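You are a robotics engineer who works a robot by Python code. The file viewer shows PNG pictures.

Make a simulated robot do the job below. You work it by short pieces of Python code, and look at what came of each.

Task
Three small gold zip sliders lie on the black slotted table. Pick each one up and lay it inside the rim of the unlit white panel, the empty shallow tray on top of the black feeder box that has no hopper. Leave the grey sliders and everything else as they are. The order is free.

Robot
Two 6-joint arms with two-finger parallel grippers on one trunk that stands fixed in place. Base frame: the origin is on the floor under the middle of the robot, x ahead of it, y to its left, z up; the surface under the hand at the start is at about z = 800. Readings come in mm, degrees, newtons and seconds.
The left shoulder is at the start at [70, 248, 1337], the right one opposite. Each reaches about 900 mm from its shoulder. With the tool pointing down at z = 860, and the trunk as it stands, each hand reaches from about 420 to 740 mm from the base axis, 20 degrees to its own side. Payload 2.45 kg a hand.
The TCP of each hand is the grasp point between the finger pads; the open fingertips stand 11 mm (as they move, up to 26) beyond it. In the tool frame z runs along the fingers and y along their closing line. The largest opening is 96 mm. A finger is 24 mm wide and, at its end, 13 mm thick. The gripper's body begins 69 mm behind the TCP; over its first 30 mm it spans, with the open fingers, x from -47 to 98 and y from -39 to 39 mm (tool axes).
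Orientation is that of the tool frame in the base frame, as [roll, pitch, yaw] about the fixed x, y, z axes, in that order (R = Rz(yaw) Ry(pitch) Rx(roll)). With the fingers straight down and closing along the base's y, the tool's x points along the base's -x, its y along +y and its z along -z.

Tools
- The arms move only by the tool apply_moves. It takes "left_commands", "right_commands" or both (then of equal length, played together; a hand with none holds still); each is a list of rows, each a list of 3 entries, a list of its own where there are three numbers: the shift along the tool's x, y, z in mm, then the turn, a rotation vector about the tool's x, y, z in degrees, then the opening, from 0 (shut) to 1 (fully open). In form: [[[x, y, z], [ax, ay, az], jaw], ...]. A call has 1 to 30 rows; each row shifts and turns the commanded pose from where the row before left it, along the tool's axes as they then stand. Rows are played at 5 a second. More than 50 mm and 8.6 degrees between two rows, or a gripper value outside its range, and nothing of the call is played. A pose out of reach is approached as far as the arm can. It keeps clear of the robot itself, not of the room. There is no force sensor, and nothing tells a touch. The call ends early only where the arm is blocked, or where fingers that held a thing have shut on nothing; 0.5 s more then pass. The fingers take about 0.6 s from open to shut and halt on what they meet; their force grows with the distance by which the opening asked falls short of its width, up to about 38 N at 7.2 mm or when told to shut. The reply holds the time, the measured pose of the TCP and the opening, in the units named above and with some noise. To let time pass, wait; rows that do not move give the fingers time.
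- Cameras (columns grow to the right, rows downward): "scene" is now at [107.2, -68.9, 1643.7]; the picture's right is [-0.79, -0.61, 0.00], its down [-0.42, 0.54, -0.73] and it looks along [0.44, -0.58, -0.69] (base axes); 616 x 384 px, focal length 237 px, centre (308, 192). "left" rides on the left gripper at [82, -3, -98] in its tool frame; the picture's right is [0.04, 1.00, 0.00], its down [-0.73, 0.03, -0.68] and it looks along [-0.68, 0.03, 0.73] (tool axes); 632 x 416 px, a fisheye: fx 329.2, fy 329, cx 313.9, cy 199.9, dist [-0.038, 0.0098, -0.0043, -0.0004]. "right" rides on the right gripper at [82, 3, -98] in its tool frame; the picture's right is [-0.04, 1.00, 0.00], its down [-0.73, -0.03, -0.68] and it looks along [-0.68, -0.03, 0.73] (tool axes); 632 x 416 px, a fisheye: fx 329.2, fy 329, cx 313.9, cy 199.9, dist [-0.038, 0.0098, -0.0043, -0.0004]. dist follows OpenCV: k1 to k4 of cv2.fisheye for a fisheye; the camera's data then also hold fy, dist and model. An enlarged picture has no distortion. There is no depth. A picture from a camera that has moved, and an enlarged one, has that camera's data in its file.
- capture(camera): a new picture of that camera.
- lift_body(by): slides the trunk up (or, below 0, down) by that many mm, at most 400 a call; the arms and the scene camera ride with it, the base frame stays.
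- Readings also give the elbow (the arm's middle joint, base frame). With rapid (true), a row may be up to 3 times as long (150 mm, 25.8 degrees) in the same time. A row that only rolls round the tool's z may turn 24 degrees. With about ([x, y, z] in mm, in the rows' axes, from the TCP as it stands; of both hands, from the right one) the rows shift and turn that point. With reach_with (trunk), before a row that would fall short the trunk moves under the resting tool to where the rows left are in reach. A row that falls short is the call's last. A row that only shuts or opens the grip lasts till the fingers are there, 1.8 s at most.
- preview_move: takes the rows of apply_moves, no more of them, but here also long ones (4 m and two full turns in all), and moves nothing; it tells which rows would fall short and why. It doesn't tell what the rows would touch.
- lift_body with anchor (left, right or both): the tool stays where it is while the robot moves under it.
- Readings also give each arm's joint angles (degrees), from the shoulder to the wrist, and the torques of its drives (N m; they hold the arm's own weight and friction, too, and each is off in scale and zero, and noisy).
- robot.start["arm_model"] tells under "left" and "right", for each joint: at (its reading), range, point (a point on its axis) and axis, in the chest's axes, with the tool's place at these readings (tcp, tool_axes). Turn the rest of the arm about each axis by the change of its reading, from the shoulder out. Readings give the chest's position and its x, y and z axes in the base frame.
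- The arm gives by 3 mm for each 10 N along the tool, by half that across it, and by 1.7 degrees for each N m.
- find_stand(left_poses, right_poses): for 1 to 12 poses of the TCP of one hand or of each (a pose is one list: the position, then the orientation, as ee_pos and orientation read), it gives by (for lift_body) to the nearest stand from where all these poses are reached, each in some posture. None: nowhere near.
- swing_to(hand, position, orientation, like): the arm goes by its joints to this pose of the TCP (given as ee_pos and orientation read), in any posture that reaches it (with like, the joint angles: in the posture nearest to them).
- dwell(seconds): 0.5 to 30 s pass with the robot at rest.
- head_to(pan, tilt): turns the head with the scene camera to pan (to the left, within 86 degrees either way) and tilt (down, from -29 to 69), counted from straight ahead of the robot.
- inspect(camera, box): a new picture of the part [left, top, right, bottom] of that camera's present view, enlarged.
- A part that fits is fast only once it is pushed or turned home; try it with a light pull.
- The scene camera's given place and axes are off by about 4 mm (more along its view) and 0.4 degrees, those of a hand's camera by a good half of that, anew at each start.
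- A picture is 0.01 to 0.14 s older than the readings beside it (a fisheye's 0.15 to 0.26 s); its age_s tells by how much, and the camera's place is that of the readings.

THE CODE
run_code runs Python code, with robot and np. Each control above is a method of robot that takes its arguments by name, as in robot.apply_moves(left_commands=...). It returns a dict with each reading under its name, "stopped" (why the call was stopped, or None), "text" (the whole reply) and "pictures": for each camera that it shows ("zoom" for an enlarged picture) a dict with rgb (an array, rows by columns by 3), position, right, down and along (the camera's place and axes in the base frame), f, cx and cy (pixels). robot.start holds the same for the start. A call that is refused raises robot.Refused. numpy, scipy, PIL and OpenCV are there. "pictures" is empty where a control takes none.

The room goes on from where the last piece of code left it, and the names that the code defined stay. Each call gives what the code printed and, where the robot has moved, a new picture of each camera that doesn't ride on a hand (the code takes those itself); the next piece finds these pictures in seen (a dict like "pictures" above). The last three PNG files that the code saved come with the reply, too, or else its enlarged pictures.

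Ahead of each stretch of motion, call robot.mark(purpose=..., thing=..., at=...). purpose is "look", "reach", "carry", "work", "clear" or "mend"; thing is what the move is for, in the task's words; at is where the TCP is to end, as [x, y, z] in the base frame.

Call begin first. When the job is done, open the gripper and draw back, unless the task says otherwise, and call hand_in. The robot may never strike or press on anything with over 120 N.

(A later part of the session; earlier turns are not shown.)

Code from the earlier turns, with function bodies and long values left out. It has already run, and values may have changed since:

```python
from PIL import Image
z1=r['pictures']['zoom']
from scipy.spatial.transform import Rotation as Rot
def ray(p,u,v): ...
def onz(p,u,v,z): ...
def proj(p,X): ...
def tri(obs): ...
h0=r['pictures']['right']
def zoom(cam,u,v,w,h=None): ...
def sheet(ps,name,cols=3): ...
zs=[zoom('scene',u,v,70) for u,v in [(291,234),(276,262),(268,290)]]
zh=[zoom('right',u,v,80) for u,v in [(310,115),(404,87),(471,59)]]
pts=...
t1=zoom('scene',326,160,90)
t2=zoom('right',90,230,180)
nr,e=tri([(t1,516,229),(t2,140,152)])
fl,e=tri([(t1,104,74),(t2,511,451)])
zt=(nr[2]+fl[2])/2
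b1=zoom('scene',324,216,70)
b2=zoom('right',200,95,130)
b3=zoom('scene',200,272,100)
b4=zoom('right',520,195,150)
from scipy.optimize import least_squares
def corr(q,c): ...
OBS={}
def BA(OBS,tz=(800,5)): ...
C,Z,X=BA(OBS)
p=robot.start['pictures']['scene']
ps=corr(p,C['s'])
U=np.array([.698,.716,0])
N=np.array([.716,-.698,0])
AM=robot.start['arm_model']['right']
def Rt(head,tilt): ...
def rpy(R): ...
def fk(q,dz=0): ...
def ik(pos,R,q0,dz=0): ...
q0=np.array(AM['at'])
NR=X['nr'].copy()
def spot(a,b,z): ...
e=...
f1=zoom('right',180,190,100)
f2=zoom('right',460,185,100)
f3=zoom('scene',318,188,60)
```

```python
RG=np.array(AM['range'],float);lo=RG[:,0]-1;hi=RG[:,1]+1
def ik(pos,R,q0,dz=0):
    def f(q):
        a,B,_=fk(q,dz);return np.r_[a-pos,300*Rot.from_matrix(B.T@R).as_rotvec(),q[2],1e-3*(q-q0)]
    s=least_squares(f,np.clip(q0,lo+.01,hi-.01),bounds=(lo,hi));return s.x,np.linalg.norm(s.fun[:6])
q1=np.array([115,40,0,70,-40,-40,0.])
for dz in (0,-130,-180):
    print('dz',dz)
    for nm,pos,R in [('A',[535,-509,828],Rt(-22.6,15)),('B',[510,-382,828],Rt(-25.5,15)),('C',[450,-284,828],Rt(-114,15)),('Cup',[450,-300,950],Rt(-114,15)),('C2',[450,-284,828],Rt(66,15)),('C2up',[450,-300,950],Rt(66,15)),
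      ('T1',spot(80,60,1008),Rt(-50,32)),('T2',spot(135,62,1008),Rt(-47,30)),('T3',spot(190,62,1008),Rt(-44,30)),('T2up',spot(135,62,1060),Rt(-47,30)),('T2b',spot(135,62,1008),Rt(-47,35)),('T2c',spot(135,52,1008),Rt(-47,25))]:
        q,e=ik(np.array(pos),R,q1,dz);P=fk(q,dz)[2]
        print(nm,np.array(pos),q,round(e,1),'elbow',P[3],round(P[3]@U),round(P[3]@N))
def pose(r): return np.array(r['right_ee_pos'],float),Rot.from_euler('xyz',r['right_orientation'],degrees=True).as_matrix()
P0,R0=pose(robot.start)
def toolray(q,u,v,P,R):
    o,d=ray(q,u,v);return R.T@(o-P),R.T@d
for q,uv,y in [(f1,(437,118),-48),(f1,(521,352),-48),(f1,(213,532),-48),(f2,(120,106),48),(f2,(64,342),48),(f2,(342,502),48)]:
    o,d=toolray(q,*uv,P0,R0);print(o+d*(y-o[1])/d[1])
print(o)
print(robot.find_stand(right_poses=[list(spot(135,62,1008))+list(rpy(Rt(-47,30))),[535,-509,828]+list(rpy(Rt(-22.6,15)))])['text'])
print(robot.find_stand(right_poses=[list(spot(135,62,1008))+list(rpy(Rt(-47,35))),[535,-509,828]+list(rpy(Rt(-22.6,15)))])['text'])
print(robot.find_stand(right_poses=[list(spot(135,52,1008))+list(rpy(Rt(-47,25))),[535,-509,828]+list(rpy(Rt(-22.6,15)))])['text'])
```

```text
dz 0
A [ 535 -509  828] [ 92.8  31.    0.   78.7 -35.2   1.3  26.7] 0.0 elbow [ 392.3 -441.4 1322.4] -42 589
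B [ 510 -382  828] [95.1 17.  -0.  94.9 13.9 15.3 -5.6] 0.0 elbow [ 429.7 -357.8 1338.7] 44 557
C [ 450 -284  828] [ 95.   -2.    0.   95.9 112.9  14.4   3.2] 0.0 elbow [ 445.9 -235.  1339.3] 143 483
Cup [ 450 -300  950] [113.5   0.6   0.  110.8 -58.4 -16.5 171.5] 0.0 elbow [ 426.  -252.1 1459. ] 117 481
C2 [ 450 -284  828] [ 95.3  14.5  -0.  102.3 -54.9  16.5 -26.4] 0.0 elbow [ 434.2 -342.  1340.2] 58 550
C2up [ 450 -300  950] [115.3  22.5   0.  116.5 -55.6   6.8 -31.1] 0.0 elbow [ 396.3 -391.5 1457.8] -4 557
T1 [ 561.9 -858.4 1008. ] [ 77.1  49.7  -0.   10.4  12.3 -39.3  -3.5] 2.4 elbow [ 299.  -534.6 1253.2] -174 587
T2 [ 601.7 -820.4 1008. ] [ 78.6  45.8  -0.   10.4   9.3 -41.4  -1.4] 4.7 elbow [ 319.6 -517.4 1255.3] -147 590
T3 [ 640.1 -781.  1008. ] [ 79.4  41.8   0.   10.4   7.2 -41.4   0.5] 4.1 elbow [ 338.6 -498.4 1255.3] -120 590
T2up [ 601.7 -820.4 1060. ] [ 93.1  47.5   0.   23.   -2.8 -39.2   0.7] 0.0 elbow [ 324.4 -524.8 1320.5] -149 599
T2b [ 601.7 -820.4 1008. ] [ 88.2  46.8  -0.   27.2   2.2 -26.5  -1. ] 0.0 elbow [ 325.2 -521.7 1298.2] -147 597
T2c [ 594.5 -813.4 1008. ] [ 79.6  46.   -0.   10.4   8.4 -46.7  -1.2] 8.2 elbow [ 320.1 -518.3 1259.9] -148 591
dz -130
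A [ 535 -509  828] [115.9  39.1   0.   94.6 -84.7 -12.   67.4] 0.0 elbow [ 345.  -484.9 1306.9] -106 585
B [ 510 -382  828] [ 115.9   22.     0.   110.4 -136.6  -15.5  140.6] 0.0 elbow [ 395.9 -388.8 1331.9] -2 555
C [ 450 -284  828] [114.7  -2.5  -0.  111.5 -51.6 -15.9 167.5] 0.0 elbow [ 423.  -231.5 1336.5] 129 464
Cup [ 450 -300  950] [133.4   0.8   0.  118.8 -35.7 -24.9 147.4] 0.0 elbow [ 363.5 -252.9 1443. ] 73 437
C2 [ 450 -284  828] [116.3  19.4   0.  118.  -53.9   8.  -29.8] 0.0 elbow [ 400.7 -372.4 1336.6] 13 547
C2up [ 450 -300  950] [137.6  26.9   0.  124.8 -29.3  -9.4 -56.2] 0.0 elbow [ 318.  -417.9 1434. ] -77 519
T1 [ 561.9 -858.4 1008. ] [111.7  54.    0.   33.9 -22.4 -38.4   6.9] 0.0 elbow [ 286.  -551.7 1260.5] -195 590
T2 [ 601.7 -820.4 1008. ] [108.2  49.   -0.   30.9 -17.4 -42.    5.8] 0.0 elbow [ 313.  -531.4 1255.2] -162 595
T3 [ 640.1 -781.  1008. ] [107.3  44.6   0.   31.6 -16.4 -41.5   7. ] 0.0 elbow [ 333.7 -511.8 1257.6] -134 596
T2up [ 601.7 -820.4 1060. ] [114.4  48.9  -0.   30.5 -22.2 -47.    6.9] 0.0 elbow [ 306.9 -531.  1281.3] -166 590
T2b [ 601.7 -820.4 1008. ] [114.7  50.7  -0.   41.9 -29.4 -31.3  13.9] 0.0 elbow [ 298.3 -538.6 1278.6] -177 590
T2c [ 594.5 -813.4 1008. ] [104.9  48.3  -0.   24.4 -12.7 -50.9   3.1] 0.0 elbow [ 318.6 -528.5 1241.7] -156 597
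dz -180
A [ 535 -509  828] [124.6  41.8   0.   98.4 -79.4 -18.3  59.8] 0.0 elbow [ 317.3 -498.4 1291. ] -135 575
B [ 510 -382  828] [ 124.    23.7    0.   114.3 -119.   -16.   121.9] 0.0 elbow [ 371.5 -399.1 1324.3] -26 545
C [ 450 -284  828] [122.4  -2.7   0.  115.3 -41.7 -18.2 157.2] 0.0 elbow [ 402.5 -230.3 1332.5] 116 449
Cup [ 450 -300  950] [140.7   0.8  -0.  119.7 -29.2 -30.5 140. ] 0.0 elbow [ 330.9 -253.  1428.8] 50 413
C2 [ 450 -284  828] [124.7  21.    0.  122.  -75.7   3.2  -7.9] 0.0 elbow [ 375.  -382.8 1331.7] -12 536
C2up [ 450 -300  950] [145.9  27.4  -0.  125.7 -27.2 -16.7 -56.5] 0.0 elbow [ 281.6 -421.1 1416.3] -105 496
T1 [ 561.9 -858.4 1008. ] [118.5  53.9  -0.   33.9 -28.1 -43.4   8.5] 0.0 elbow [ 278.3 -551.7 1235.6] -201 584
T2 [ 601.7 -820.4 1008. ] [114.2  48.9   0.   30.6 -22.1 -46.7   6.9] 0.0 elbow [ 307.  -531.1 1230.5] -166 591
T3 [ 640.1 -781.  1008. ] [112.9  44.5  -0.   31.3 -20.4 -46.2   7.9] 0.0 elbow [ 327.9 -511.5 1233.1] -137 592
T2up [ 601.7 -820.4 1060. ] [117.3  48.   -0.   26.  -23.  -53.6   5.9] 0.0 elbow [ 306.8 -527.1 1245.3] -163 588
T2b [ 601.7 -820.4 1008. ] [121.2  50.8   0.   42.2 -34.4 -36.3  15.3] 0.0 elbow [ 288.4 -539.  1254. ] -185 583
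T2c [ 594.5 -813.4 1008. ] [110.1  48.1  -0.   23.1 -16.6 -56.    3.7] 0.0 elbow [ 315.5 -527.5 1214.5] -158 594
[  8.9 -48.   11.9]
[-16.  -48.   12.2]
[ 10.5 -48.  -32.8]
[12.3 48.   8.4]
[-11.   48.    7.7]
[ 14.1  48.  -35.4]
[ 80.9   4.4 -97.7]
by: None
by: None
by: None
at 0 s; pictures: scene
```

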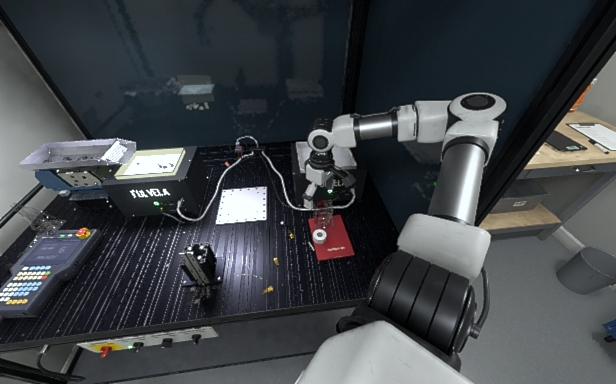

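```python
def fs(*pl):
    r=robot.find_stand(right_poses=[[float(v) for v in list(a)+list(rpy(b))] for a,b in pl]);return r['text']
print('A',fs(([535,-509,828],Rt(-22.6,15))),fs(([535,-509,828],Rt(-22.6,0))))
for b in (30,50,65):
    for t in (20,30,40,50):
        print(b,t,fs((spot(150,b,1010),Rt(-46,t))))
def row(Pa,Ra,Pb,Rb,j):
    return [[float(v) for v in Ra.T@(Pb-Pa)],[float(v) for v in Rot.from_matrix(Ra.T@Rb).as_rotvec(degrees=True)],float(j)]
for t in (30,38):
    Pa=spot(135,55,1070);Pb=spot(135,55,1010);R=Rt(-47,t)
    print(robot.preview_move(right_commands=[row(P0,R0,Pa,R,1),row(Pa,R,Pb,R,1)])['text'])
```

```text
A by: -100.0 by: -200.0
30 20 by: None
30 30 by: -100.0
30 40 by: -100.0
30 50 by: -200.0
50 20 by: None
50 30 by: None
50 40 by: -100.0
50 50 by: -200.0
65 20 by: None
65 30 by: None
65 40 by: -100.0
65 50 by: -200.0
every row is in reach
every row is in reach
at 0 s; pictures: scene
```

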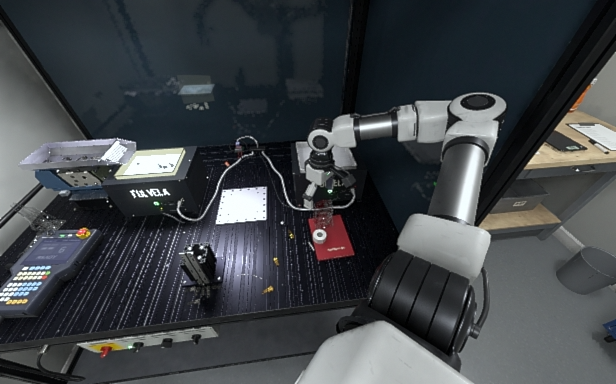

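```python
from scipy.spatial.transform import Slerp
def jac(q,dz):
    a,B,_=fk(q,dz);J=[]
    for i in (0,1,3,4,5,6):
        qq=q.copy();qq[i]+=.01;a2,B2,_=fk(qq,dz)
        J.append(np.r_[a2-a,300*Rot.from_matrix(B2@B.T).as_rotvec()]/.01)
    return a,B,np.array(J).T
def ikf(pos,R,q,dz):
    q=q.copy()
    for k in range(12):
        a,B,J=jac(q,dz);e=np.r_[pos-a,300*Rot.from_matrix(R@B.T).as_rotvec()]
        if np.linalg.norm(e)<.3:break
        d=np.linalg.solve(J.T@J+.02*np.eye(6),J.T@e);d*=min(1,15/np.abs(d).max());q[[0,1,3,4,5,6]]+=d;q=np.clip(q,lo,hi)
    return q,np.linalg.norm(e)
def sim(wps,q,dz,n=6):
    Q=[q];E=0
    for (a,h,t),(b,h2,t2) in zip(wps,wps[1:]):
        for s in np.linspace(0,1,n+1)[1:]:
            q,e=ikf(np.array(a)*(1-s)+np.array(b)*s,Rt(h+(h2-h)*s,t+(t2-t)*s),q,dz);Q.append(q);E=max(E,e)
    return np.array(Q),E
for dz in (-130,-200,-250):
    T=(spot(140,55,1065),-47,30)
    qT,e=ik(T[0],Rt(*T[1:]),q1,dz);print('dz',dz,qT,e)
    for tl in (10,20):
        for nm,g,h in [('A',[535,-509],-22.6),('B',[510,-382],-25.5),('C',[450,-284],-114),('C2',[450,-284],66)]:
            Q,E=sim([T,([g[0]+25,g[1]-70,1000],(h*2-47)/3,tl+4),(g+[870],h,tl),(g+[828],h,tl)],qT,dz,5)
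            print(' ',tl,nm,Q[-1],'minJ5',np.abs(Q[:,5]).min().round(1),'travel',np.abs(np.diff(Q,axis=0)).sum(0)[4:],round(E,1))
```

```text
dz -130 [118.9  49.3   0.   36.3 -27.8 -45.   10.6] 3.2839939132768014e-05
  10 A [115.   37.9   0.   90.8 -54.  -15.8  37.9] minJ5 15.8 travel [33.7 29.2 31.1] 0.2
  10 B [ 116.    22.3    0.   107.2 -106.   -10.8  109.9] minJ5 10.8 travel [84.  34.2 99.3] 0.3
  10 C [115.5   0.7   0.  113.3 -56.7 -11.3 169.9] minJ5 11.3 travel [ 86.8  41.8 159.3] 0.2
  10 C2 [116.5  15.5   0.  117.7 -38.8   4.8 -41.2] minJ5 0.9 travel [81.6 52.2 73.6] 0.2
  20 A [ 116.3   40.2    0.    98.  -123.   -12.8  104.5] minJ5 12.8 travel [95.3 32.2 93.9] 0.3
  20 B [ 115.4   21.6    0.   113.3 -151.2  -22.3  155.4] minJ5 21.5 travel [123.5  24.2 144.8] 0.2
  20 C [113.8  -5.4   0.  109.4 -48.1 -20.7 166.3] minJ5 20.7 travel [103.7  35.7 155.7] 0.1
  20 C2 [115.8  23.1   0.  118.  -63.7  11.3 -23.8] minJ5 2.1 travel [216.8  60.3 163.2] 0.5
dz -200 [122.8  47.7   0.   30.1 -28.  -54.2   8.5] 5.410713852611228e-05
  10 A [126.7  41.1   0.   95.6 -58.7 -24.4  40. ] minJ5 24.4 travel [32.1 29.8 31.4] 0.3
  10 B [127.1  24.4   0.  112.1 -82.  -15.3  84.7] minJ5 15.3 travel [65.8 38.9 76.2] 0.3
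  10 C [126.4   0.8   0.  118.3 -38.8 -15.4 151.6] minJ5 15.4 travel [ 88.   45.9 143. ] 0.2
  10 C2 [128.1  17.2   0.  122.8 -17.7  -2.3 -62.2] minJ5 2.3 travel [85.  53.9 88.8] 0.3
  20 A [ 128.8   44.3    0.   103.2 -100.5  -19.9   78.5] minJ5 19.9 travel [72.5 34.3 70. ] 0.3
  20 B [ 127.    24.1    0.   118.6 -132.8  -21.1  135.3] minJ5 21.0 travel [104.8  33.3 126.8] 0.3
  20 C [124.4  -5.9   0.  114.7 -37.  -23.9 154.4] minJ5 23.9 travel [ 99.9  38.9 145.9] 0.2
  20 C2 [ 128.    26.     0.   123.5   82.5   -4.4 -169.6] minJ5 3.7 travel [206.6  53.7 206. ] 0.3
dz -250 [118.1  45.5  -0.   14.6 -21.4 -65.7   3.4] 0.000420107826201338
  10 A [134.6  42.6  -0.   97.6 -58.6 -31.   38.9] minJ5 31.0 travel [38.6 34.6 35.5] 0.2
  10 B [134.8  25.4  -0.  114.1 -69.  -19.9  71.4] minJ5 19.9 travel [62.8 45.8 68.1] 0.3
  10 C [134.1   0.8  -0.  120.3 -29.3 -20.1 141.6] minJ5 20.1 travel [ 90.4  51.4 138.2] 0.2
  10 C2 [136.4  18.1  -0.  125.  -21.4  -8.6 -57.7] minJ5 8.6 travel [78.8 57.5 84.2] 0.1
  20 A [137.5  46.4  -0.  105.4 -90.4 -25.9  67. ] minJ5 25.9 travel [69.  39.7 63.6] 0.2
  20 B [ 135.3   25.3   -0.   120.9 -115.7  -21.2  117.7] minJ5 21.2 travel [ 96.   44.5 114.4] 0.3
  20 C [132.   -6.2  -0.  116.9 -29.7 -27.8 146.2] minJ5 27.8 travel [101.2  44.8 142.9] 0.2
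  20 C2 [136.8  27.5  -0.  125.9   2.7  -5.9 -88.5] minJ5 5.9 travel [117.8  59.8 121.9] 7.2
at 0 s; pictures: none, as the robot has not moved
```

```python
from scipy.interpolate import PchipInterpolator
last=robot.start
def ht(R):
    y=R[:,1];h=np.degrees(np.arctan2(-y[0],y[1]));f=np.array([np.cos(np.radians(h)),np.sin(np.radians(h)),0])
    return h,np.degrees(np.arctan2(R[:,2]@f,-R[2,2]))
def plan(wps,j0,vmax=40,amax=14,vend=None,start=None):
    """wps: (pos, heading, tilt, jaw). smooth path from the present pose"""
    P,R=start if start is not None else pose(last)
    W=np.array([list(P)+list(ht(R))+[j0]]+[list(a)+[h,t,j] for a,h,t,j in wps],float)
    def seg(W):
        d=np.diff(W,axis=0);return np.maximum(np.linalg.norm(d[:,:3],axis=1),np.linalg.norm(d[:,3:5],axis=1)*5.5)+1e-6
    s=np.r_[0,np.cumsum(seg(W))];D=PchipInterpolator(s,W)(np.linspace(0,s[-1],400))
    S=np.r_[0,np.cumsum(seg(D))];L=S[-1]
    for n in range(1,31):
        k=np.arange(n)+.5;v=np.minimum(vmax,np.minimum(k*amax,(n-k)*(vend or amax)))
        if v.sum()>=L:break
    assert v.sum()>=L
    ss=np.cumsum(v)*L/v.sum();pts=np.array([np.interp(ss,S,D[:,i]) for i in range(6)]).T
    rows=[]
    for w in pts:
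        Rb=Rt(w[3],w[4]);rows.append(row(P,R,w[:3],Rb,np.clip(w[5],0,1)));P,R=w[:3],Rb
    return rows,pts
def show(r):
    global last;last=r;P,R=pose(r)
    print('t',r['time_s'],'stopped',r['stopped'],'P',P,'ht',np.array(ht(R)),'yz',round(np.degrees(R[2,1]),2),'w',r['right_grip_width'],'q',r['right_joint angles'],'tq',r['right_joint torques'],'chest',r['chest position'])
def go(rows): show(robot.apply_moves(right_commands=rows))
def cap(name=None):
    q=robot.capture(camera='right')['pictures']['right']
    if name: Image.fromarray(q['rgb']).resize((1264,832),Image.LANCZOS).save(name)
    return q
JO=0.33
rows,pp=plan([([532,-508,1095],-22.6,14,JO)],1.0)
print(pp);print(robot.preview_move(right_commands=rows)['text'])
robot.mark(purpose='reach',thing='first gold zip slider',at=[540,-511,829])
go(rows)
h1=cap('h1.png')
```

```text
[[ 407.  -504.5 1133.    -1.     0.6    1. ]
 [ 423.5 -504.9 1128.    -3.8    2.4    0.9]
 [ 451.  -505.7 1119.6   -8.6    5.3    0.7]
 [ 482.5 -506.6 1110.1  -14.     8.7    0.6]
 [ 510.  -507.4 1101.7  -18.8   11.6    0.4]
 [ 526.5 -507.8 1096.7  -21.6   13.4    0.4]
 [ 532.  -508.  1095.   -22.6   14.     0.3]]
every row is in reach
t 3.1 stopped None P [ 528.3 -507.2 1095.4] ht [-22.6  13.9] yz -0.29 w 31.1 q [140.8, 46.1, 0.0, 104.2, -73.7, -31.9, 51.5] tq [14.18, -15.56, -0.98, -1.62, -0.06, 0.27, -0.05] chest [5.8, -2.5, 1336.8]
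at 3 s; pictures: scene, h1.png
```

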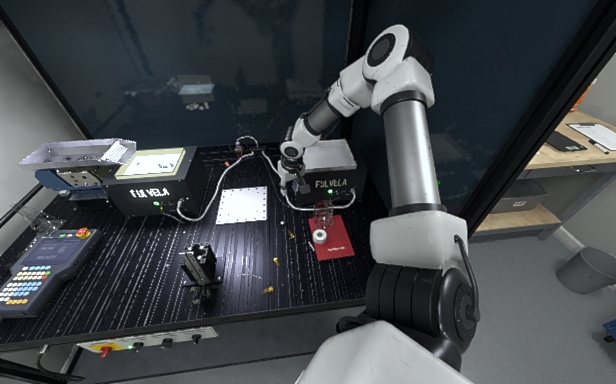

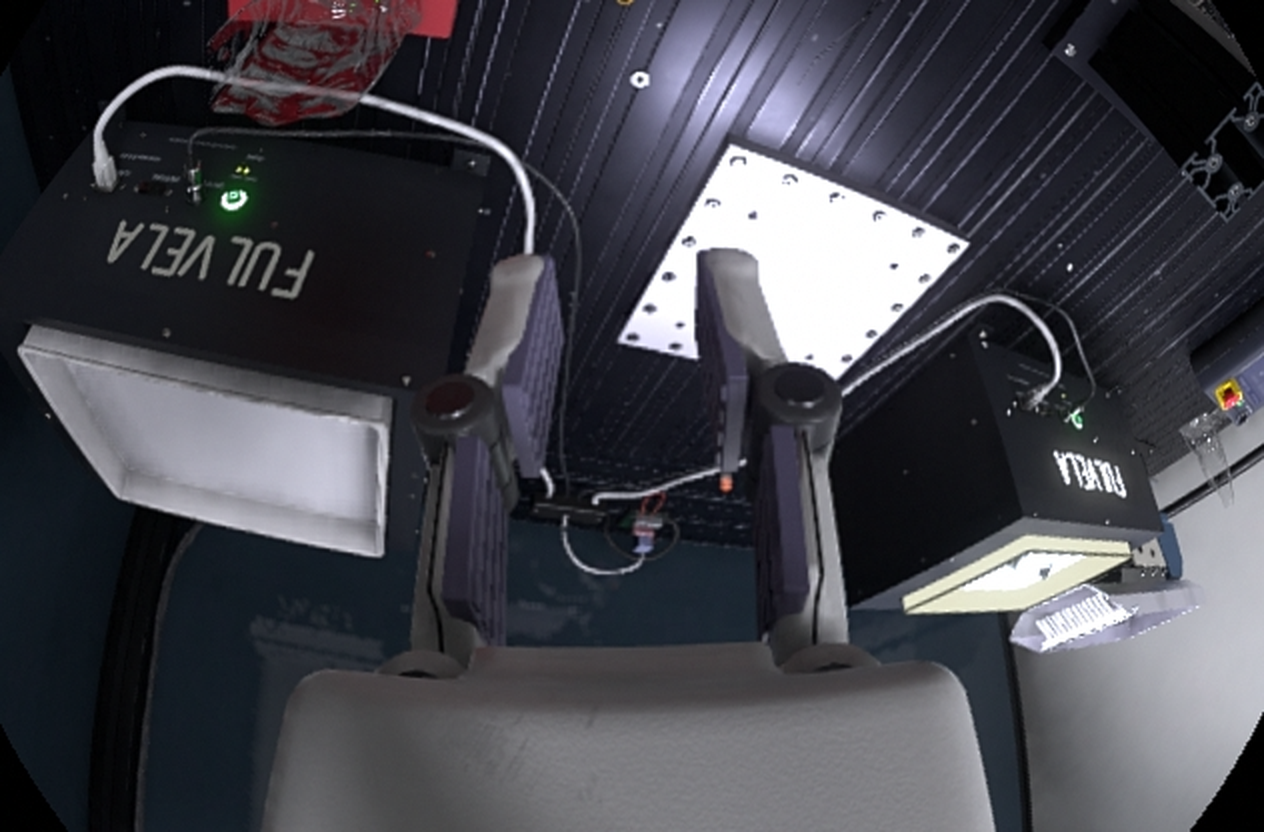

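```python
P1,R1=pose(last)
print(R1.T@(h1['position']-P1), R0.T@(h0['position']-P0))
print(robot.capture(camera='right').keys())
t3=zoom('scene',329,166,76);t4=zoom('right',55,205,110);t5=zoom('right',165,232,110);t6=zoom('right',315,175,150)
t7=zoom('right',345,55,100);t8=zoom('right',125,100,80)
sheet([t3,t4,t5,t6,t7,t8],'a.png',2)
```

```text
[ 82.2   3.6 -97.5] [ 80.9   4.4 -97.7]
dict_keys(['stopped', 'text', 'taken', 'pictures'])
632 632
at 3 s; pictures: a.png
```

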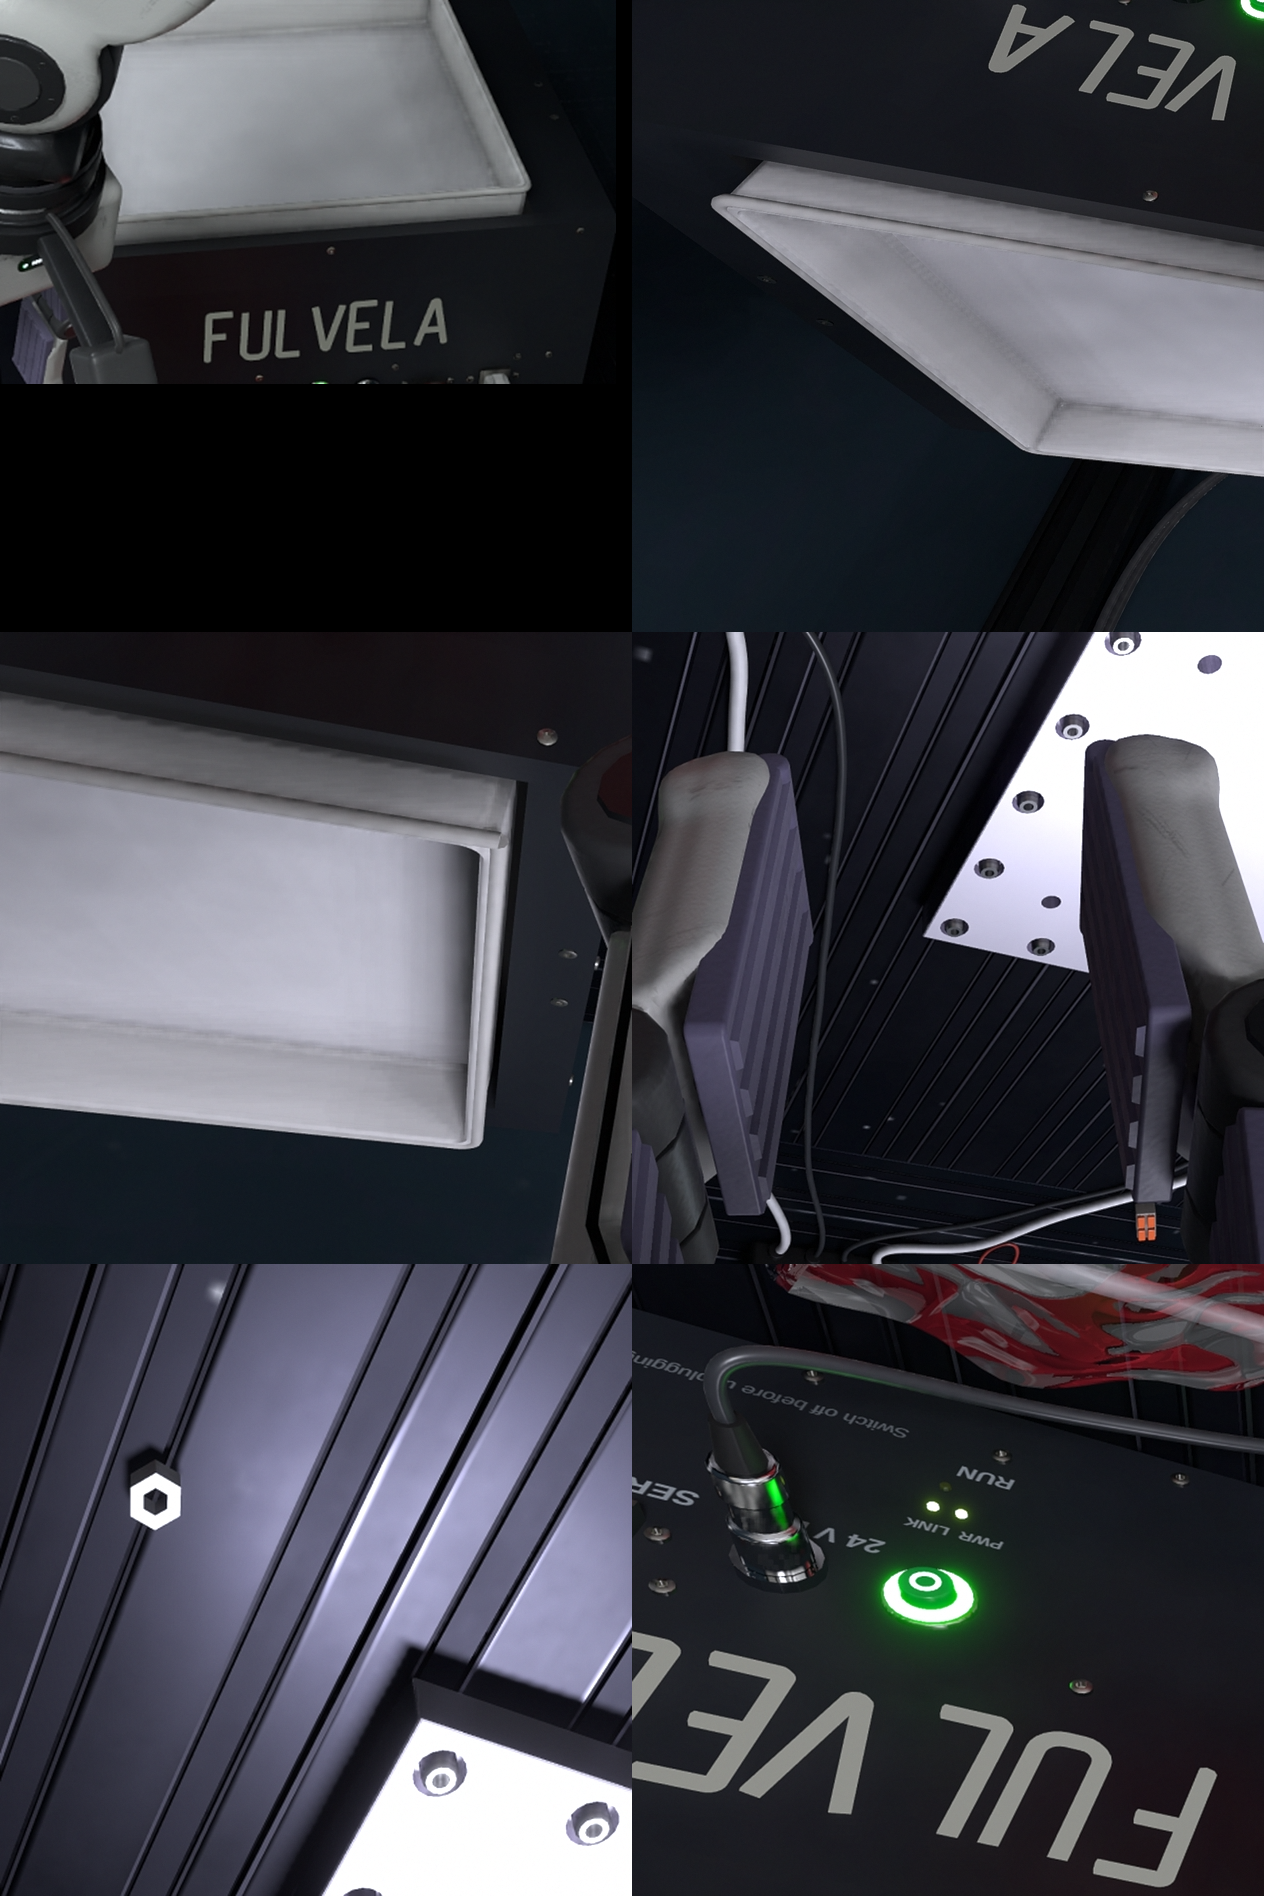

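```python
def add(n,g,*o):
    if n not in OBS: OBS[n]=(g,[])
    OBS[n][1].extend(o)
add('nr','rim',('s',t3,530,188),('h',t4,714-632,202))
add('fl','rim',('h',t5,478,1145-632))
add('nl','rim',('h',t5,500,843-632),('s',t1,133,258))
add('fr','rim',('h',t4,1030-632,450),('h',t2,138,344))
add('frf','floor',('h',t4,1060-632,401),('h',t2,190,314),('s',t3,428,27))
add('flf','floor',('h',t5,466,1064-632),('h',t2,512,418))
add('scm','screw',('h',t4,1150-632,196),('h',t2,1059-632,219),('s',t3,331,250))
add('scl','screw',('h',t5,547,737-632),('s',t1,129,299))
add('screw','screw',('s',t3,581,230))
add('led1','led',('h',t8,961-632,1514-1264));add('led2','led',('h',t8,933-632,1506-1264))
add('nut','nut',('h',t7,155,1501-1264),('s',zs[0],231,93))
add('sp3','table',('h',t7,215,1291-1264))
C,Z,X=BA(OBS)
for n in ['nr','nl','fl','fr','frf','flf','scm','scl','A_body']: print(n,X[n])
for q,uv,y in [(t6,(788-632,758-632),-15.6),(t6,(814-632,935-632),-15.6),(t6,(722-632,1020-632),-15.6),(t6,(762-632,1213-632),-15.6),(t6,(1087-632,745-632),15.6),(t6,(1080-632,925-632),15.6),(t6,(1145-632,1010-632),15.6),(t6,(1134-632,1200-632),15.6)]:
    o,d=toolray(q,*uv,P1,R1);print(o+d*(12-o[0])/d[0],o+d*(-12-o[0])/d[0])
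show(robot.lift_body(by=-190))
h2=cap('h2.png')
```

```text
cost 30.112705448437406 155 {'s': array([-0.8,  0.5,  7.7, -0.2, -0.3, -0.3]), 'h': array([ 2.2, -1.2, -0.1, -0. ,  0.1,  0.3])}
{'body': (np.float64(807.2), np.float64(2.8)), 'book': (np.float64(809.5), np.float64(4.2)), 'floor': (np.float64(978.4), np.float64(2.3)), 'fx': (np.float64(819.3), np.float64(3.0)), 'led': (np.float64(843.8), np.float64(2.6)), 'nut': (np.float64(804.9), np.float64(4.6)), 'rim': (np.float64(1002.0), np.float64(1.9)), 'screw': (np.float64(981.3), np.float64(2.1)), 'tabend': (np.float64(806.5), np.float64(2.8)), 'tabhole': (np.float64(807.0), np.float64(2.8)), 'table': (np.float64(801.7), np.float64(2.7))}
nr [ 461.7 -868.5 1002. ]
nl [ 635.7 -691.  1002. ]
fl [ 790.  -843.2 1002. ]
fr [  616.8 -1021.8  1002. ]
frf [  611.8 -1003.5   978.4]
flf [ 774.9 -842.4  978.4]
scm [ 529.5 -775.5  981.3]
scl [ 628.7 -676.1  981.3]
A_body [ 537.2 -507.1  807.2]
[ 12.  -15.   23.9] [-12.  -21.4  65.4]
[ 12.  -10.2  -6. ] [-12.  -14.9  25.2]
[ 12.  -16.9 -16.8] [-12.  -23.9  10.7]
[ 12.  -11.6 -37.3] [-12.  -16.8 -16.7]
[12.  15.7 24.3] [-12.   19.9  66. ]
[12.  12.7 -5.8] [-12.   15.8  25.5]
[ 12.   17.  -17.2] [-12.   21.6  10.3]
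[ 12.  14. -37.] [-12.   17.6 -16.3]
t 5.9 stopped None P [ 528.9 -507.2  905.8] ht [-22.6  13.9] yz -0.29 w 31.1 q [140.8, 46.0, 0.0, 104.1, -73.3, -31.9, 51.2] tq [13.76, -16.21, -1.17, -1.84, -0.08, 0.34, -0.06] chest [4.2, -2.1, 1147.4]
at 6 s; pictures: scene, h2.png
```

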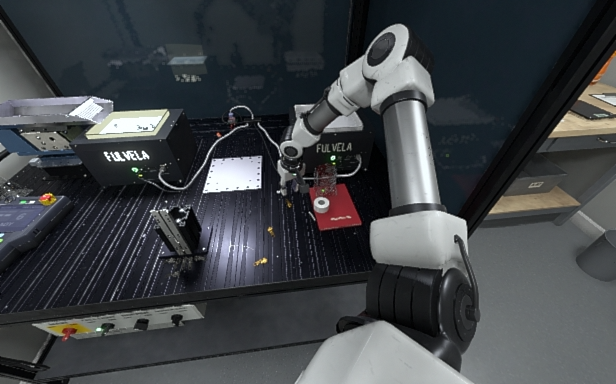

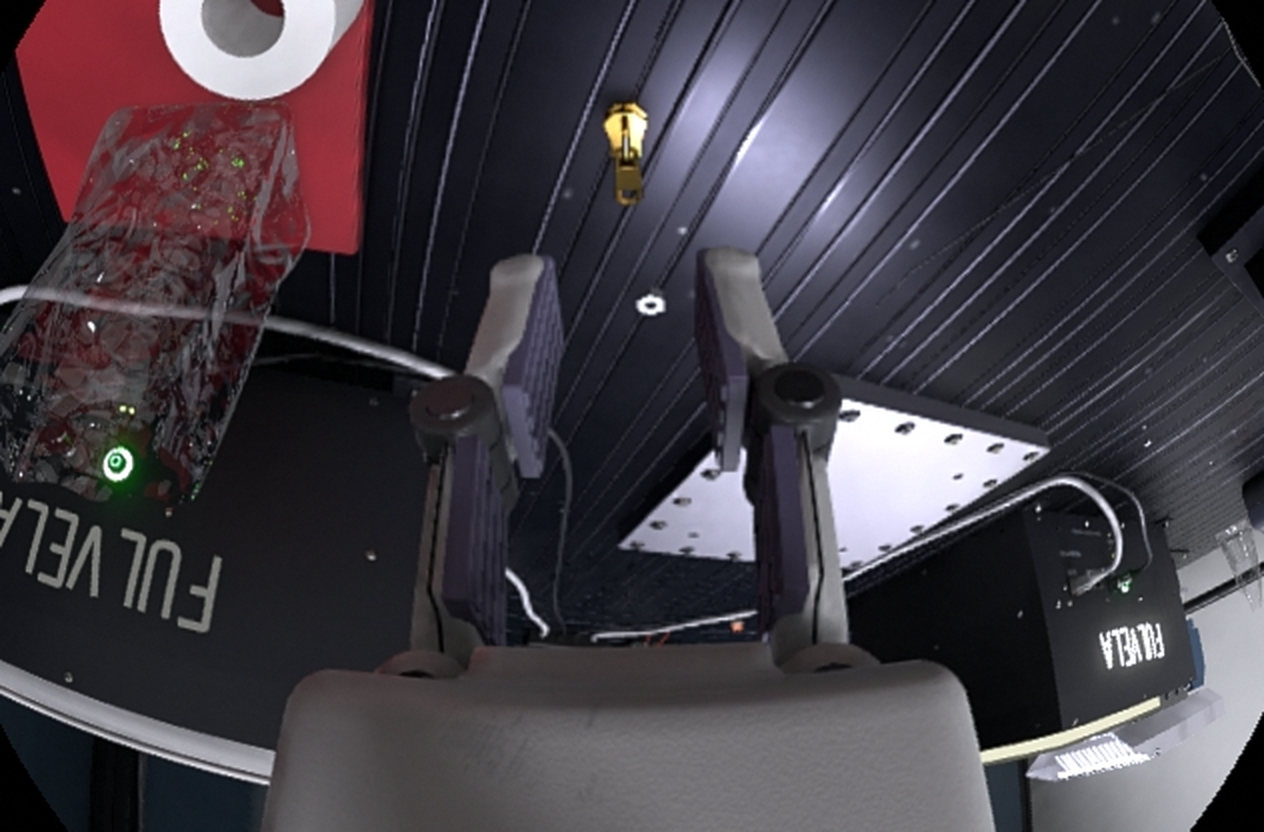

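```python
P2,R2=pose(last)
a1=zoom('right',313,80,90);a2=zoom('right',320,130,90);a3=zoom('scene',290,197,60);a4=zoom('right',65,215,70)
print([q['position'] for q in (h2,a1,a2,a4)],R2.T@(a1['position']-P2))
sheet([a1,a2,a3,a4],'a.png',2)
```

```text
[array([ 435.8, -464.1,  981.5]), array([ 435.8, -464.1,  981.5]), array([ 435.8, -464.1,  981.5]), array([ 435.8, -464.1,  981.5])] [ 81.3   3.7 -98.1]
632 632
at 6 s; pictures: a.png
```

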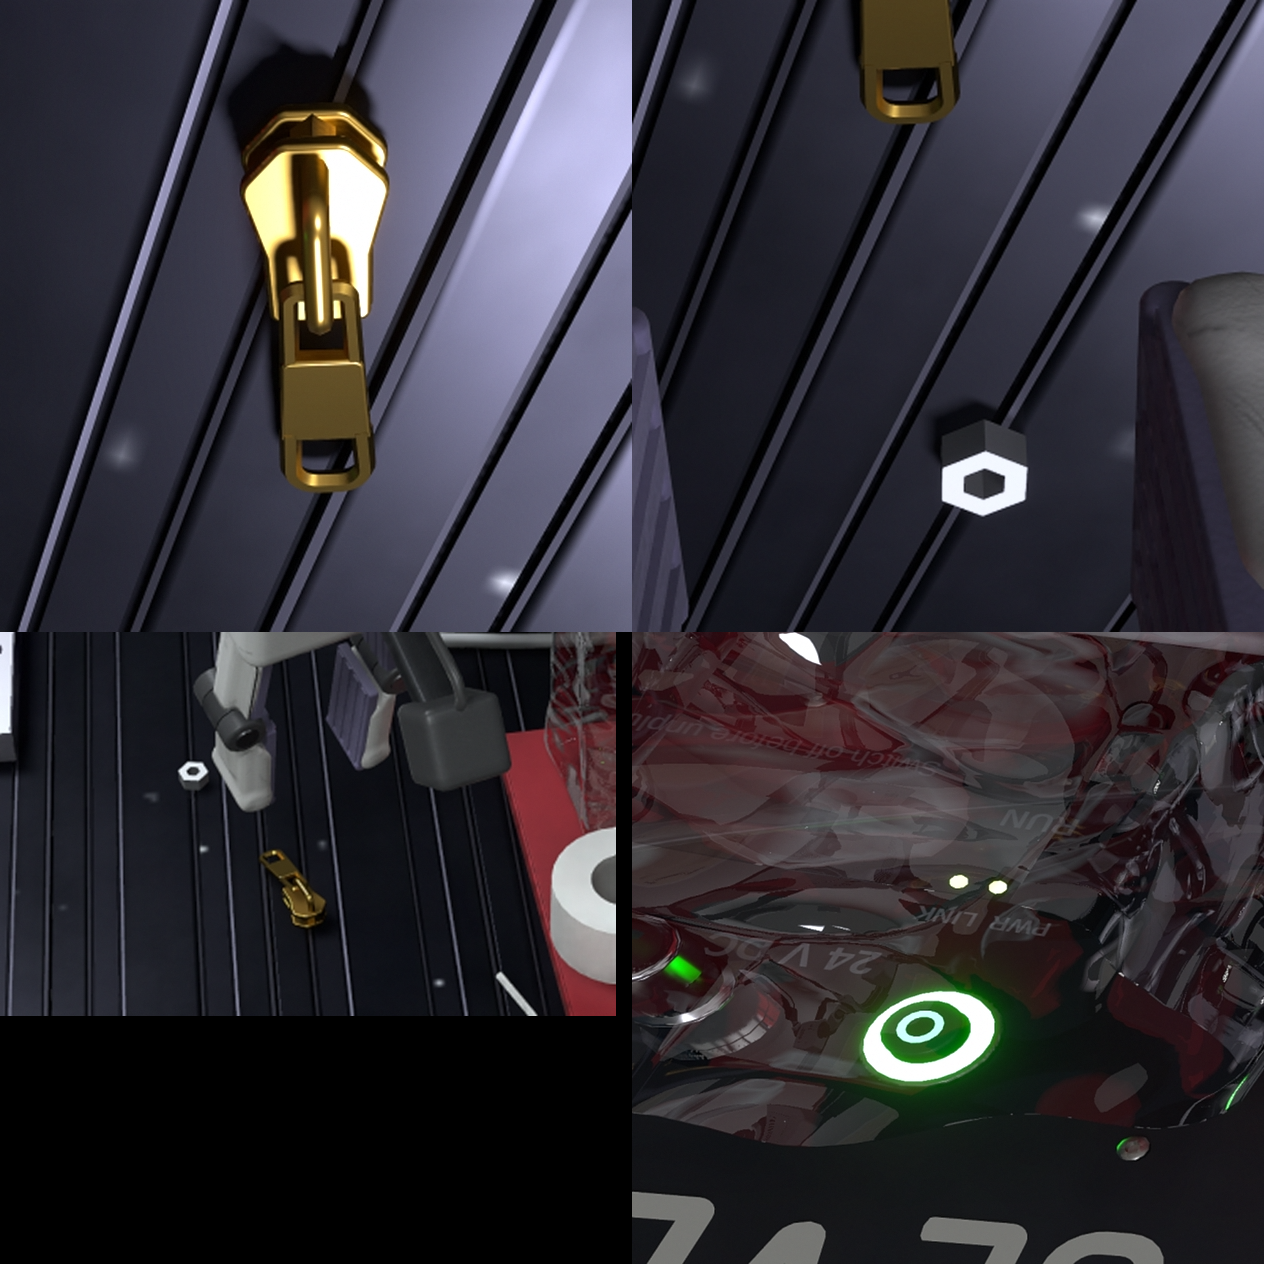

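```python
add('sp3','table',('h',a1,503,582),('s',a3,204,849-632))
add('sp4','table',('h',a1,121,453),('s',a3,322,844-632))
add('nut','nut',('h',a2,984-632,483),('s',a3,193,771-632))
add('led1','led',('h',a4,998-632,887-632));add('led2','led',('h',a4,959-632,881-632))
add('A_shL','sh',('h',a1,243,193),('h',zh[0],936-632,274))
add('A_shR','sh',('h',a1,388,184),('h',zh[0],1002-632,289))
add('A_tabhole','tabhole',('h',a1,328,460));add('A_tabend','tabend',('h',a1,329,491))
def BA(OBS,tz=(800,5)):
    names=list(OBS);gs=sorted({OBS[n][0] for n in names})
    views=sorted({tuple(np.round(o[1]['position'])) for n in names for o in OBS[n][1]});nv=len(views)
    X0={n:tri([o[1:] for o in OBS[n][1]])[0] for n in names}
    k=12+6*nv
    x0=np.r_[np.zeros(k),[np.mean([X0[n][2] for n in names if OBS[n][0]==g]) for g in gs],np.ravel([X0[n][:2] for n in names])]
    def un(x):
        Z=dict(zip(gs,x[k:k+len(gs)]));xy=x[k+len(gs):].reshape(-1,2)
        return {'s':x[:6],'h':x[6:12]},Z,{n:np.r_[xy[i],Z[OBS[n][0]]] for i,n in enumerate(names)},dict(zip(views,x[12:k].reshape(-1,6)))
    def f(x):
        C,Z,X,V=un(x);r=list(C['s']/[3,3,5,.3,.3,.3])+list(C['h']/[1,1,1.5,.15,.15,.15]);cache={}
        for v in V.values(): r+=list(v/[.5,.5,.3,.07,.07,.07])
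        if 'table' in Z: r.append((Z['table']-tz[0])/tz[1])
        for n in names:
            for c,q,u,v in OBS[n][1]:
                if id(q) not in cache: cache[id(q)]=corr(q,C[c]+V[tuple(np.round(q['position']))])
                r+=list((proj(cache[id(q)],X[n])-[u,v])/max(1.3,q['f']*0.0010))
        return np.array(r)
    s=least_squares(f,x0,loss='soft_l1',f_scale=2);C,Z,X,V=un(s.x)
    sd=np.sqrt(np.diag(np.linalg.inv(s.jac.T@s.jac)))
    print('cost',s.cost,len(s.fun),{a:b.round(2).tolist() for a,b in C.items()});print({g:(float(round(Z[g],1)),float(round(sd[k+i],1))) for i,g in enumerate(gs)})
    return C,Z,X
C,Z,X=BA(OBS)
for n in X: print(n,X[n])
for cc in (np.zeros(6),C['h']):
    q=corr(a1,cc)
    print([onz(q,*uv,Z['sh']) for uv in [(243,193),(388,184),(315,148),(323,317)]], 'bottom sh',onz(q,243,154,Z['table']),onz(q,387,146,Z['table']))
```

```text
cost 27.10461566707046 219 {'s': [-0.3, 0.71, 4.01, -0.08, -0.28, -0.25], 'h': [0.57, -0.49, -0.72, -0.16, -0.03, 0.16]}
{'body': (804.9, 2.1), 'book': (807.7, 3.8), 'floor': (979.5, 2.4), 'fx': (816.9, 2.4), 'led': (841.2, 1.7), 'nut': (803.9, 1.9), 'rim': (1003.1, 1.7), 'screw': (981.8, 1.9), 'sh': (805.1, 2.6), 'tabend': (804.0, 2.0), 'tabhole': (804.5, 2.0), 'table': (799.3, 1.8)}
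A_body [ 539.3 -510.5  804.9]
A_tabhole [ 565.4 -521.8  804.5]
A_tabend [ 569.6 -523.5  804. ]
B_body [ 515.2 -384.2  804.9]
B_tabhole [ 489.1 -371.1  804.5]
B_tabend [ 484.4 -369.4  804. ]
C_body [ 447.7 -289.2  804.9]
C_tabhole [ 459.4 -262.9  804.5]
C_tabend [ 461.9 -257.9  804. ]
wire [ 504.  -296.2  799.3]
sp1 [ 427.  -326.   799.3]
sp2 [ 452.3 -217.9  799.3]
sp3 [ 592.9 -512.7  799.3]
sp4 [ 559.2 -542.7  799.3]
sp5 [ 493.5 -459.3  799.3]
sp6 [ 462.4 -347.   799.3]
nr [ 462.3 -872.8 1003.1]
fl [ 793.9 -848.8 1003.1]
screw [ 431.7 -881.5  981.8]
led1 [ 529.3 -785.   841.2]
led2 [ 525.  -789.1  841.2]
bk1 [ 538.6 -624.8  807.7]
bk2 [ 440.1 -735.4  807.7]
fx1 [ 617.7 -196.8  816.9]
nl [ 637.2 -694.1 1003.1]
fr [  619.1 -1029.   1003.1]
frf [  613.7 -1010.    979.5]
flf [ 778.1 -846.6  979.5]
scm [ 530.8 -780.   981.8]
scl [ 630.6 -679.6  981.8]
nut [ 622.1 -538.1  803.9]
A_shL [ 535.1 -516.1  805.1]
A_shR [ 539.7 -503.8  805.1]
[array([ 535.3, -517. ,  805.1]), array([ 540. , -504.8,  805.1]), array([ 534.1, -509.3,  805.1]), array([ 550. , -515.8,  805.1])] bottom sh [ 535.1 -516.9  799.3] [ 539.9 -504.7  799.3]
[array([ 535.4, -516.3,  805.1]), array([ 540.2, -504. ,  805.1]), array([ 534.2, -508.5,  805.1]), array([ 550.1, -515.1,  805.1])] bottom sh [ 535.2 -516.2  799.3] [ 540.1 -504.   799.3]
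at 6 s; pictures: none, as the robot has not moved
```

```python
GA=np.array([537.3,-510.1,828.0])
robot.mark(purpose='reach',thing='first gold zip slider',at=GA.tolist())
rows,pp=plan([([536,-509.7,865],-22.3,14,JO),(GA,-22.3,14,JO)],JO,vend=7)
print(pp);go(rows)
h3=cap();a5=zoom('right',315,140,150);a6=zoom('scene',290,200,50)
Pg,Rg=pose(last)
sheet([a5,a6],'a.png',2)
```

```text
[[ 530.4 -507.7  899.5  -22.5   13.9    0.3]
 [ 534.3 -509.1  880.3  -22.3   14.     0.3]
 [ 536.4 -509.8  857.5  -22.3   14.     0.3]
 [ 537.1 -510.   841.1  -22.3   14.     0.3]
 [ 537.3 -510.1  831.3  -22.3   14.     0.3]
 [ 537.3 -510.1  828.   -22.3   14.     0.3]]
t 7.4 stopped None P [ 537.3 -511.1  827.4] ht [-22.6  14. ] yz 0.19 w 31.1 q [127.1, 42.7, 0.0, 99.1, -75.6, -20.6, 55.4] tq [15.13, -12.18, -1.09, -1.62, -0.04, 0.34, 0.01] chest [4.3, -2.1, 1147.4]
632 632
at 7 s; pictures: scene, a.png
```

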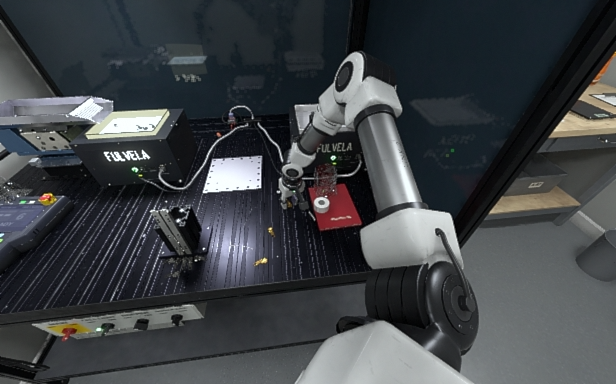

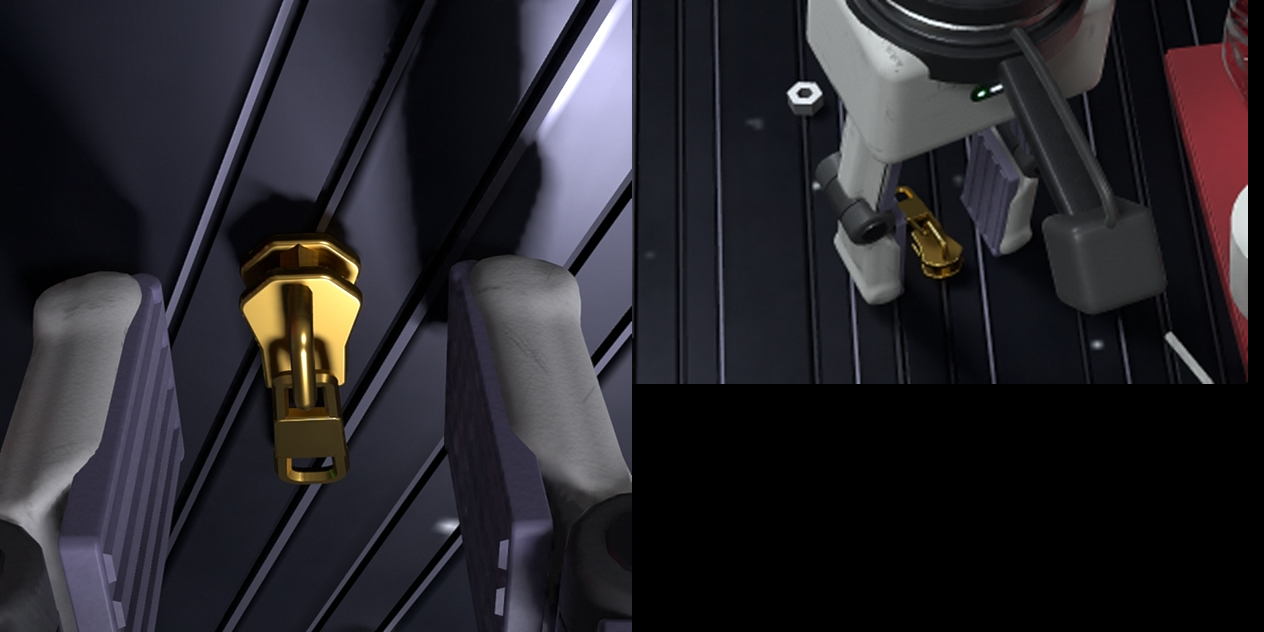

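```python
add('A_shL','sh',('h',a5,240,307));add('A_shR','sh',('h',a5,364,297));add('sp3','table',('h',a5,447,526))
add('A_tabend','tabend',('h',a5,313,484))
C,Z,X=BA(OBS)
q=corr(a5,C['h'])
for n in ('A_shL','A_shR','A_tabend'): print(n,X[n],Rg.T@(X[n]-Pg))
for uv,x in [((160,279),12),((185,450),-12),((449,267),12),((444,440),-12)]:
    o,d=toolray(q,*uv,Pg,Rg);v=o+d*(x-o[0])/d[0];print(v,Pg+Rg@v)
print(o)
```

```text
cost 34.078997811286314 233 {'s': [-0.72, 1.12, 0.26, -0.12, -0.25, -0.28], 'h': [0.73, -0.56, -0.54, -0.07, -0.05, 0.14]}
{'body': (801.4, 2.0), 'book': (804.1, 3.7), 'floor': (978.1, 2.4), 'fx': (813.2, 2.3), 'led': (839.2, 1.7), 'nut': (800.9, 1.9), 'rim': (1002.0, 1.7), 'screw': (980.7, 1.9), 'sh': (801.5, 1.9), 'tabend': (800.2, 1.8), 'tabhole': (801.1, 1.9), 'table': (795.9, 1.7)}
A_shL [ 535.7 -516.6  801.5] [ 5.7 -5.8 25.2]
A_shR [ 540.3 -503.8  801.5] [ 6.3  7.8 25.1]
A_tabend [ 570.7 -523.9  800.2] [-28.1   0.9  35.1]
[ 12.  -14.   23.3] [ 526.4 -521.7  801.8]
[-12.  -14.   24.7] [ 548.2 -530.8  806.3]
[12.  16.7 23.6] [ 538.2 -493.4  801.7]
[-12.   16.9  25. ] [ 560.1 -502.2  806.1]
[ 83.1   5.  -98.9]
at 7 s; pictures: none, as the robot has not moved
```

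```python
a7=zoom('right',325,138,100);a8=zoom('scene',290,204,30)
def gam(q,g=.55,s=1):
    im=Image.fromarray((255*(q['rgb']/255.)**g).astype('uint8'))
    return {'rgb':np.array(im.resize((int(im.width*s),int(im.height*s)),Image.BICUBIC))}
Image.fromarray(gam(a7,.55,2)['rgb']).save('a.png');Image.fromarray(gam(a8,.55,2)['rgb']).save('b.png')
print(a7['f'],a8['f'],a5['f'],a1['f'])
for q,l,r_ in [(zh[0],(304,274),(370,289)),(a1,(240,193),(390,184)),(a5,(240,307),(364,297))]:
    print([(z,float(np.linalg.norm(onz(q,*l,z)-onz(q,*r_,z)).round(2))) for z in (801,803,805)])
```

```text
1995.2 3798.3 1302.6 2114.5
[(801, 13.41), (803, 13.35), (805, 13.29)]
[(801, 13.86), (803, 13.71), (805, 13.56)]
[(801, 13.67), (803, 13.4), (805, 13.13)]
at 7 s; pictures: a.png, b.png
```

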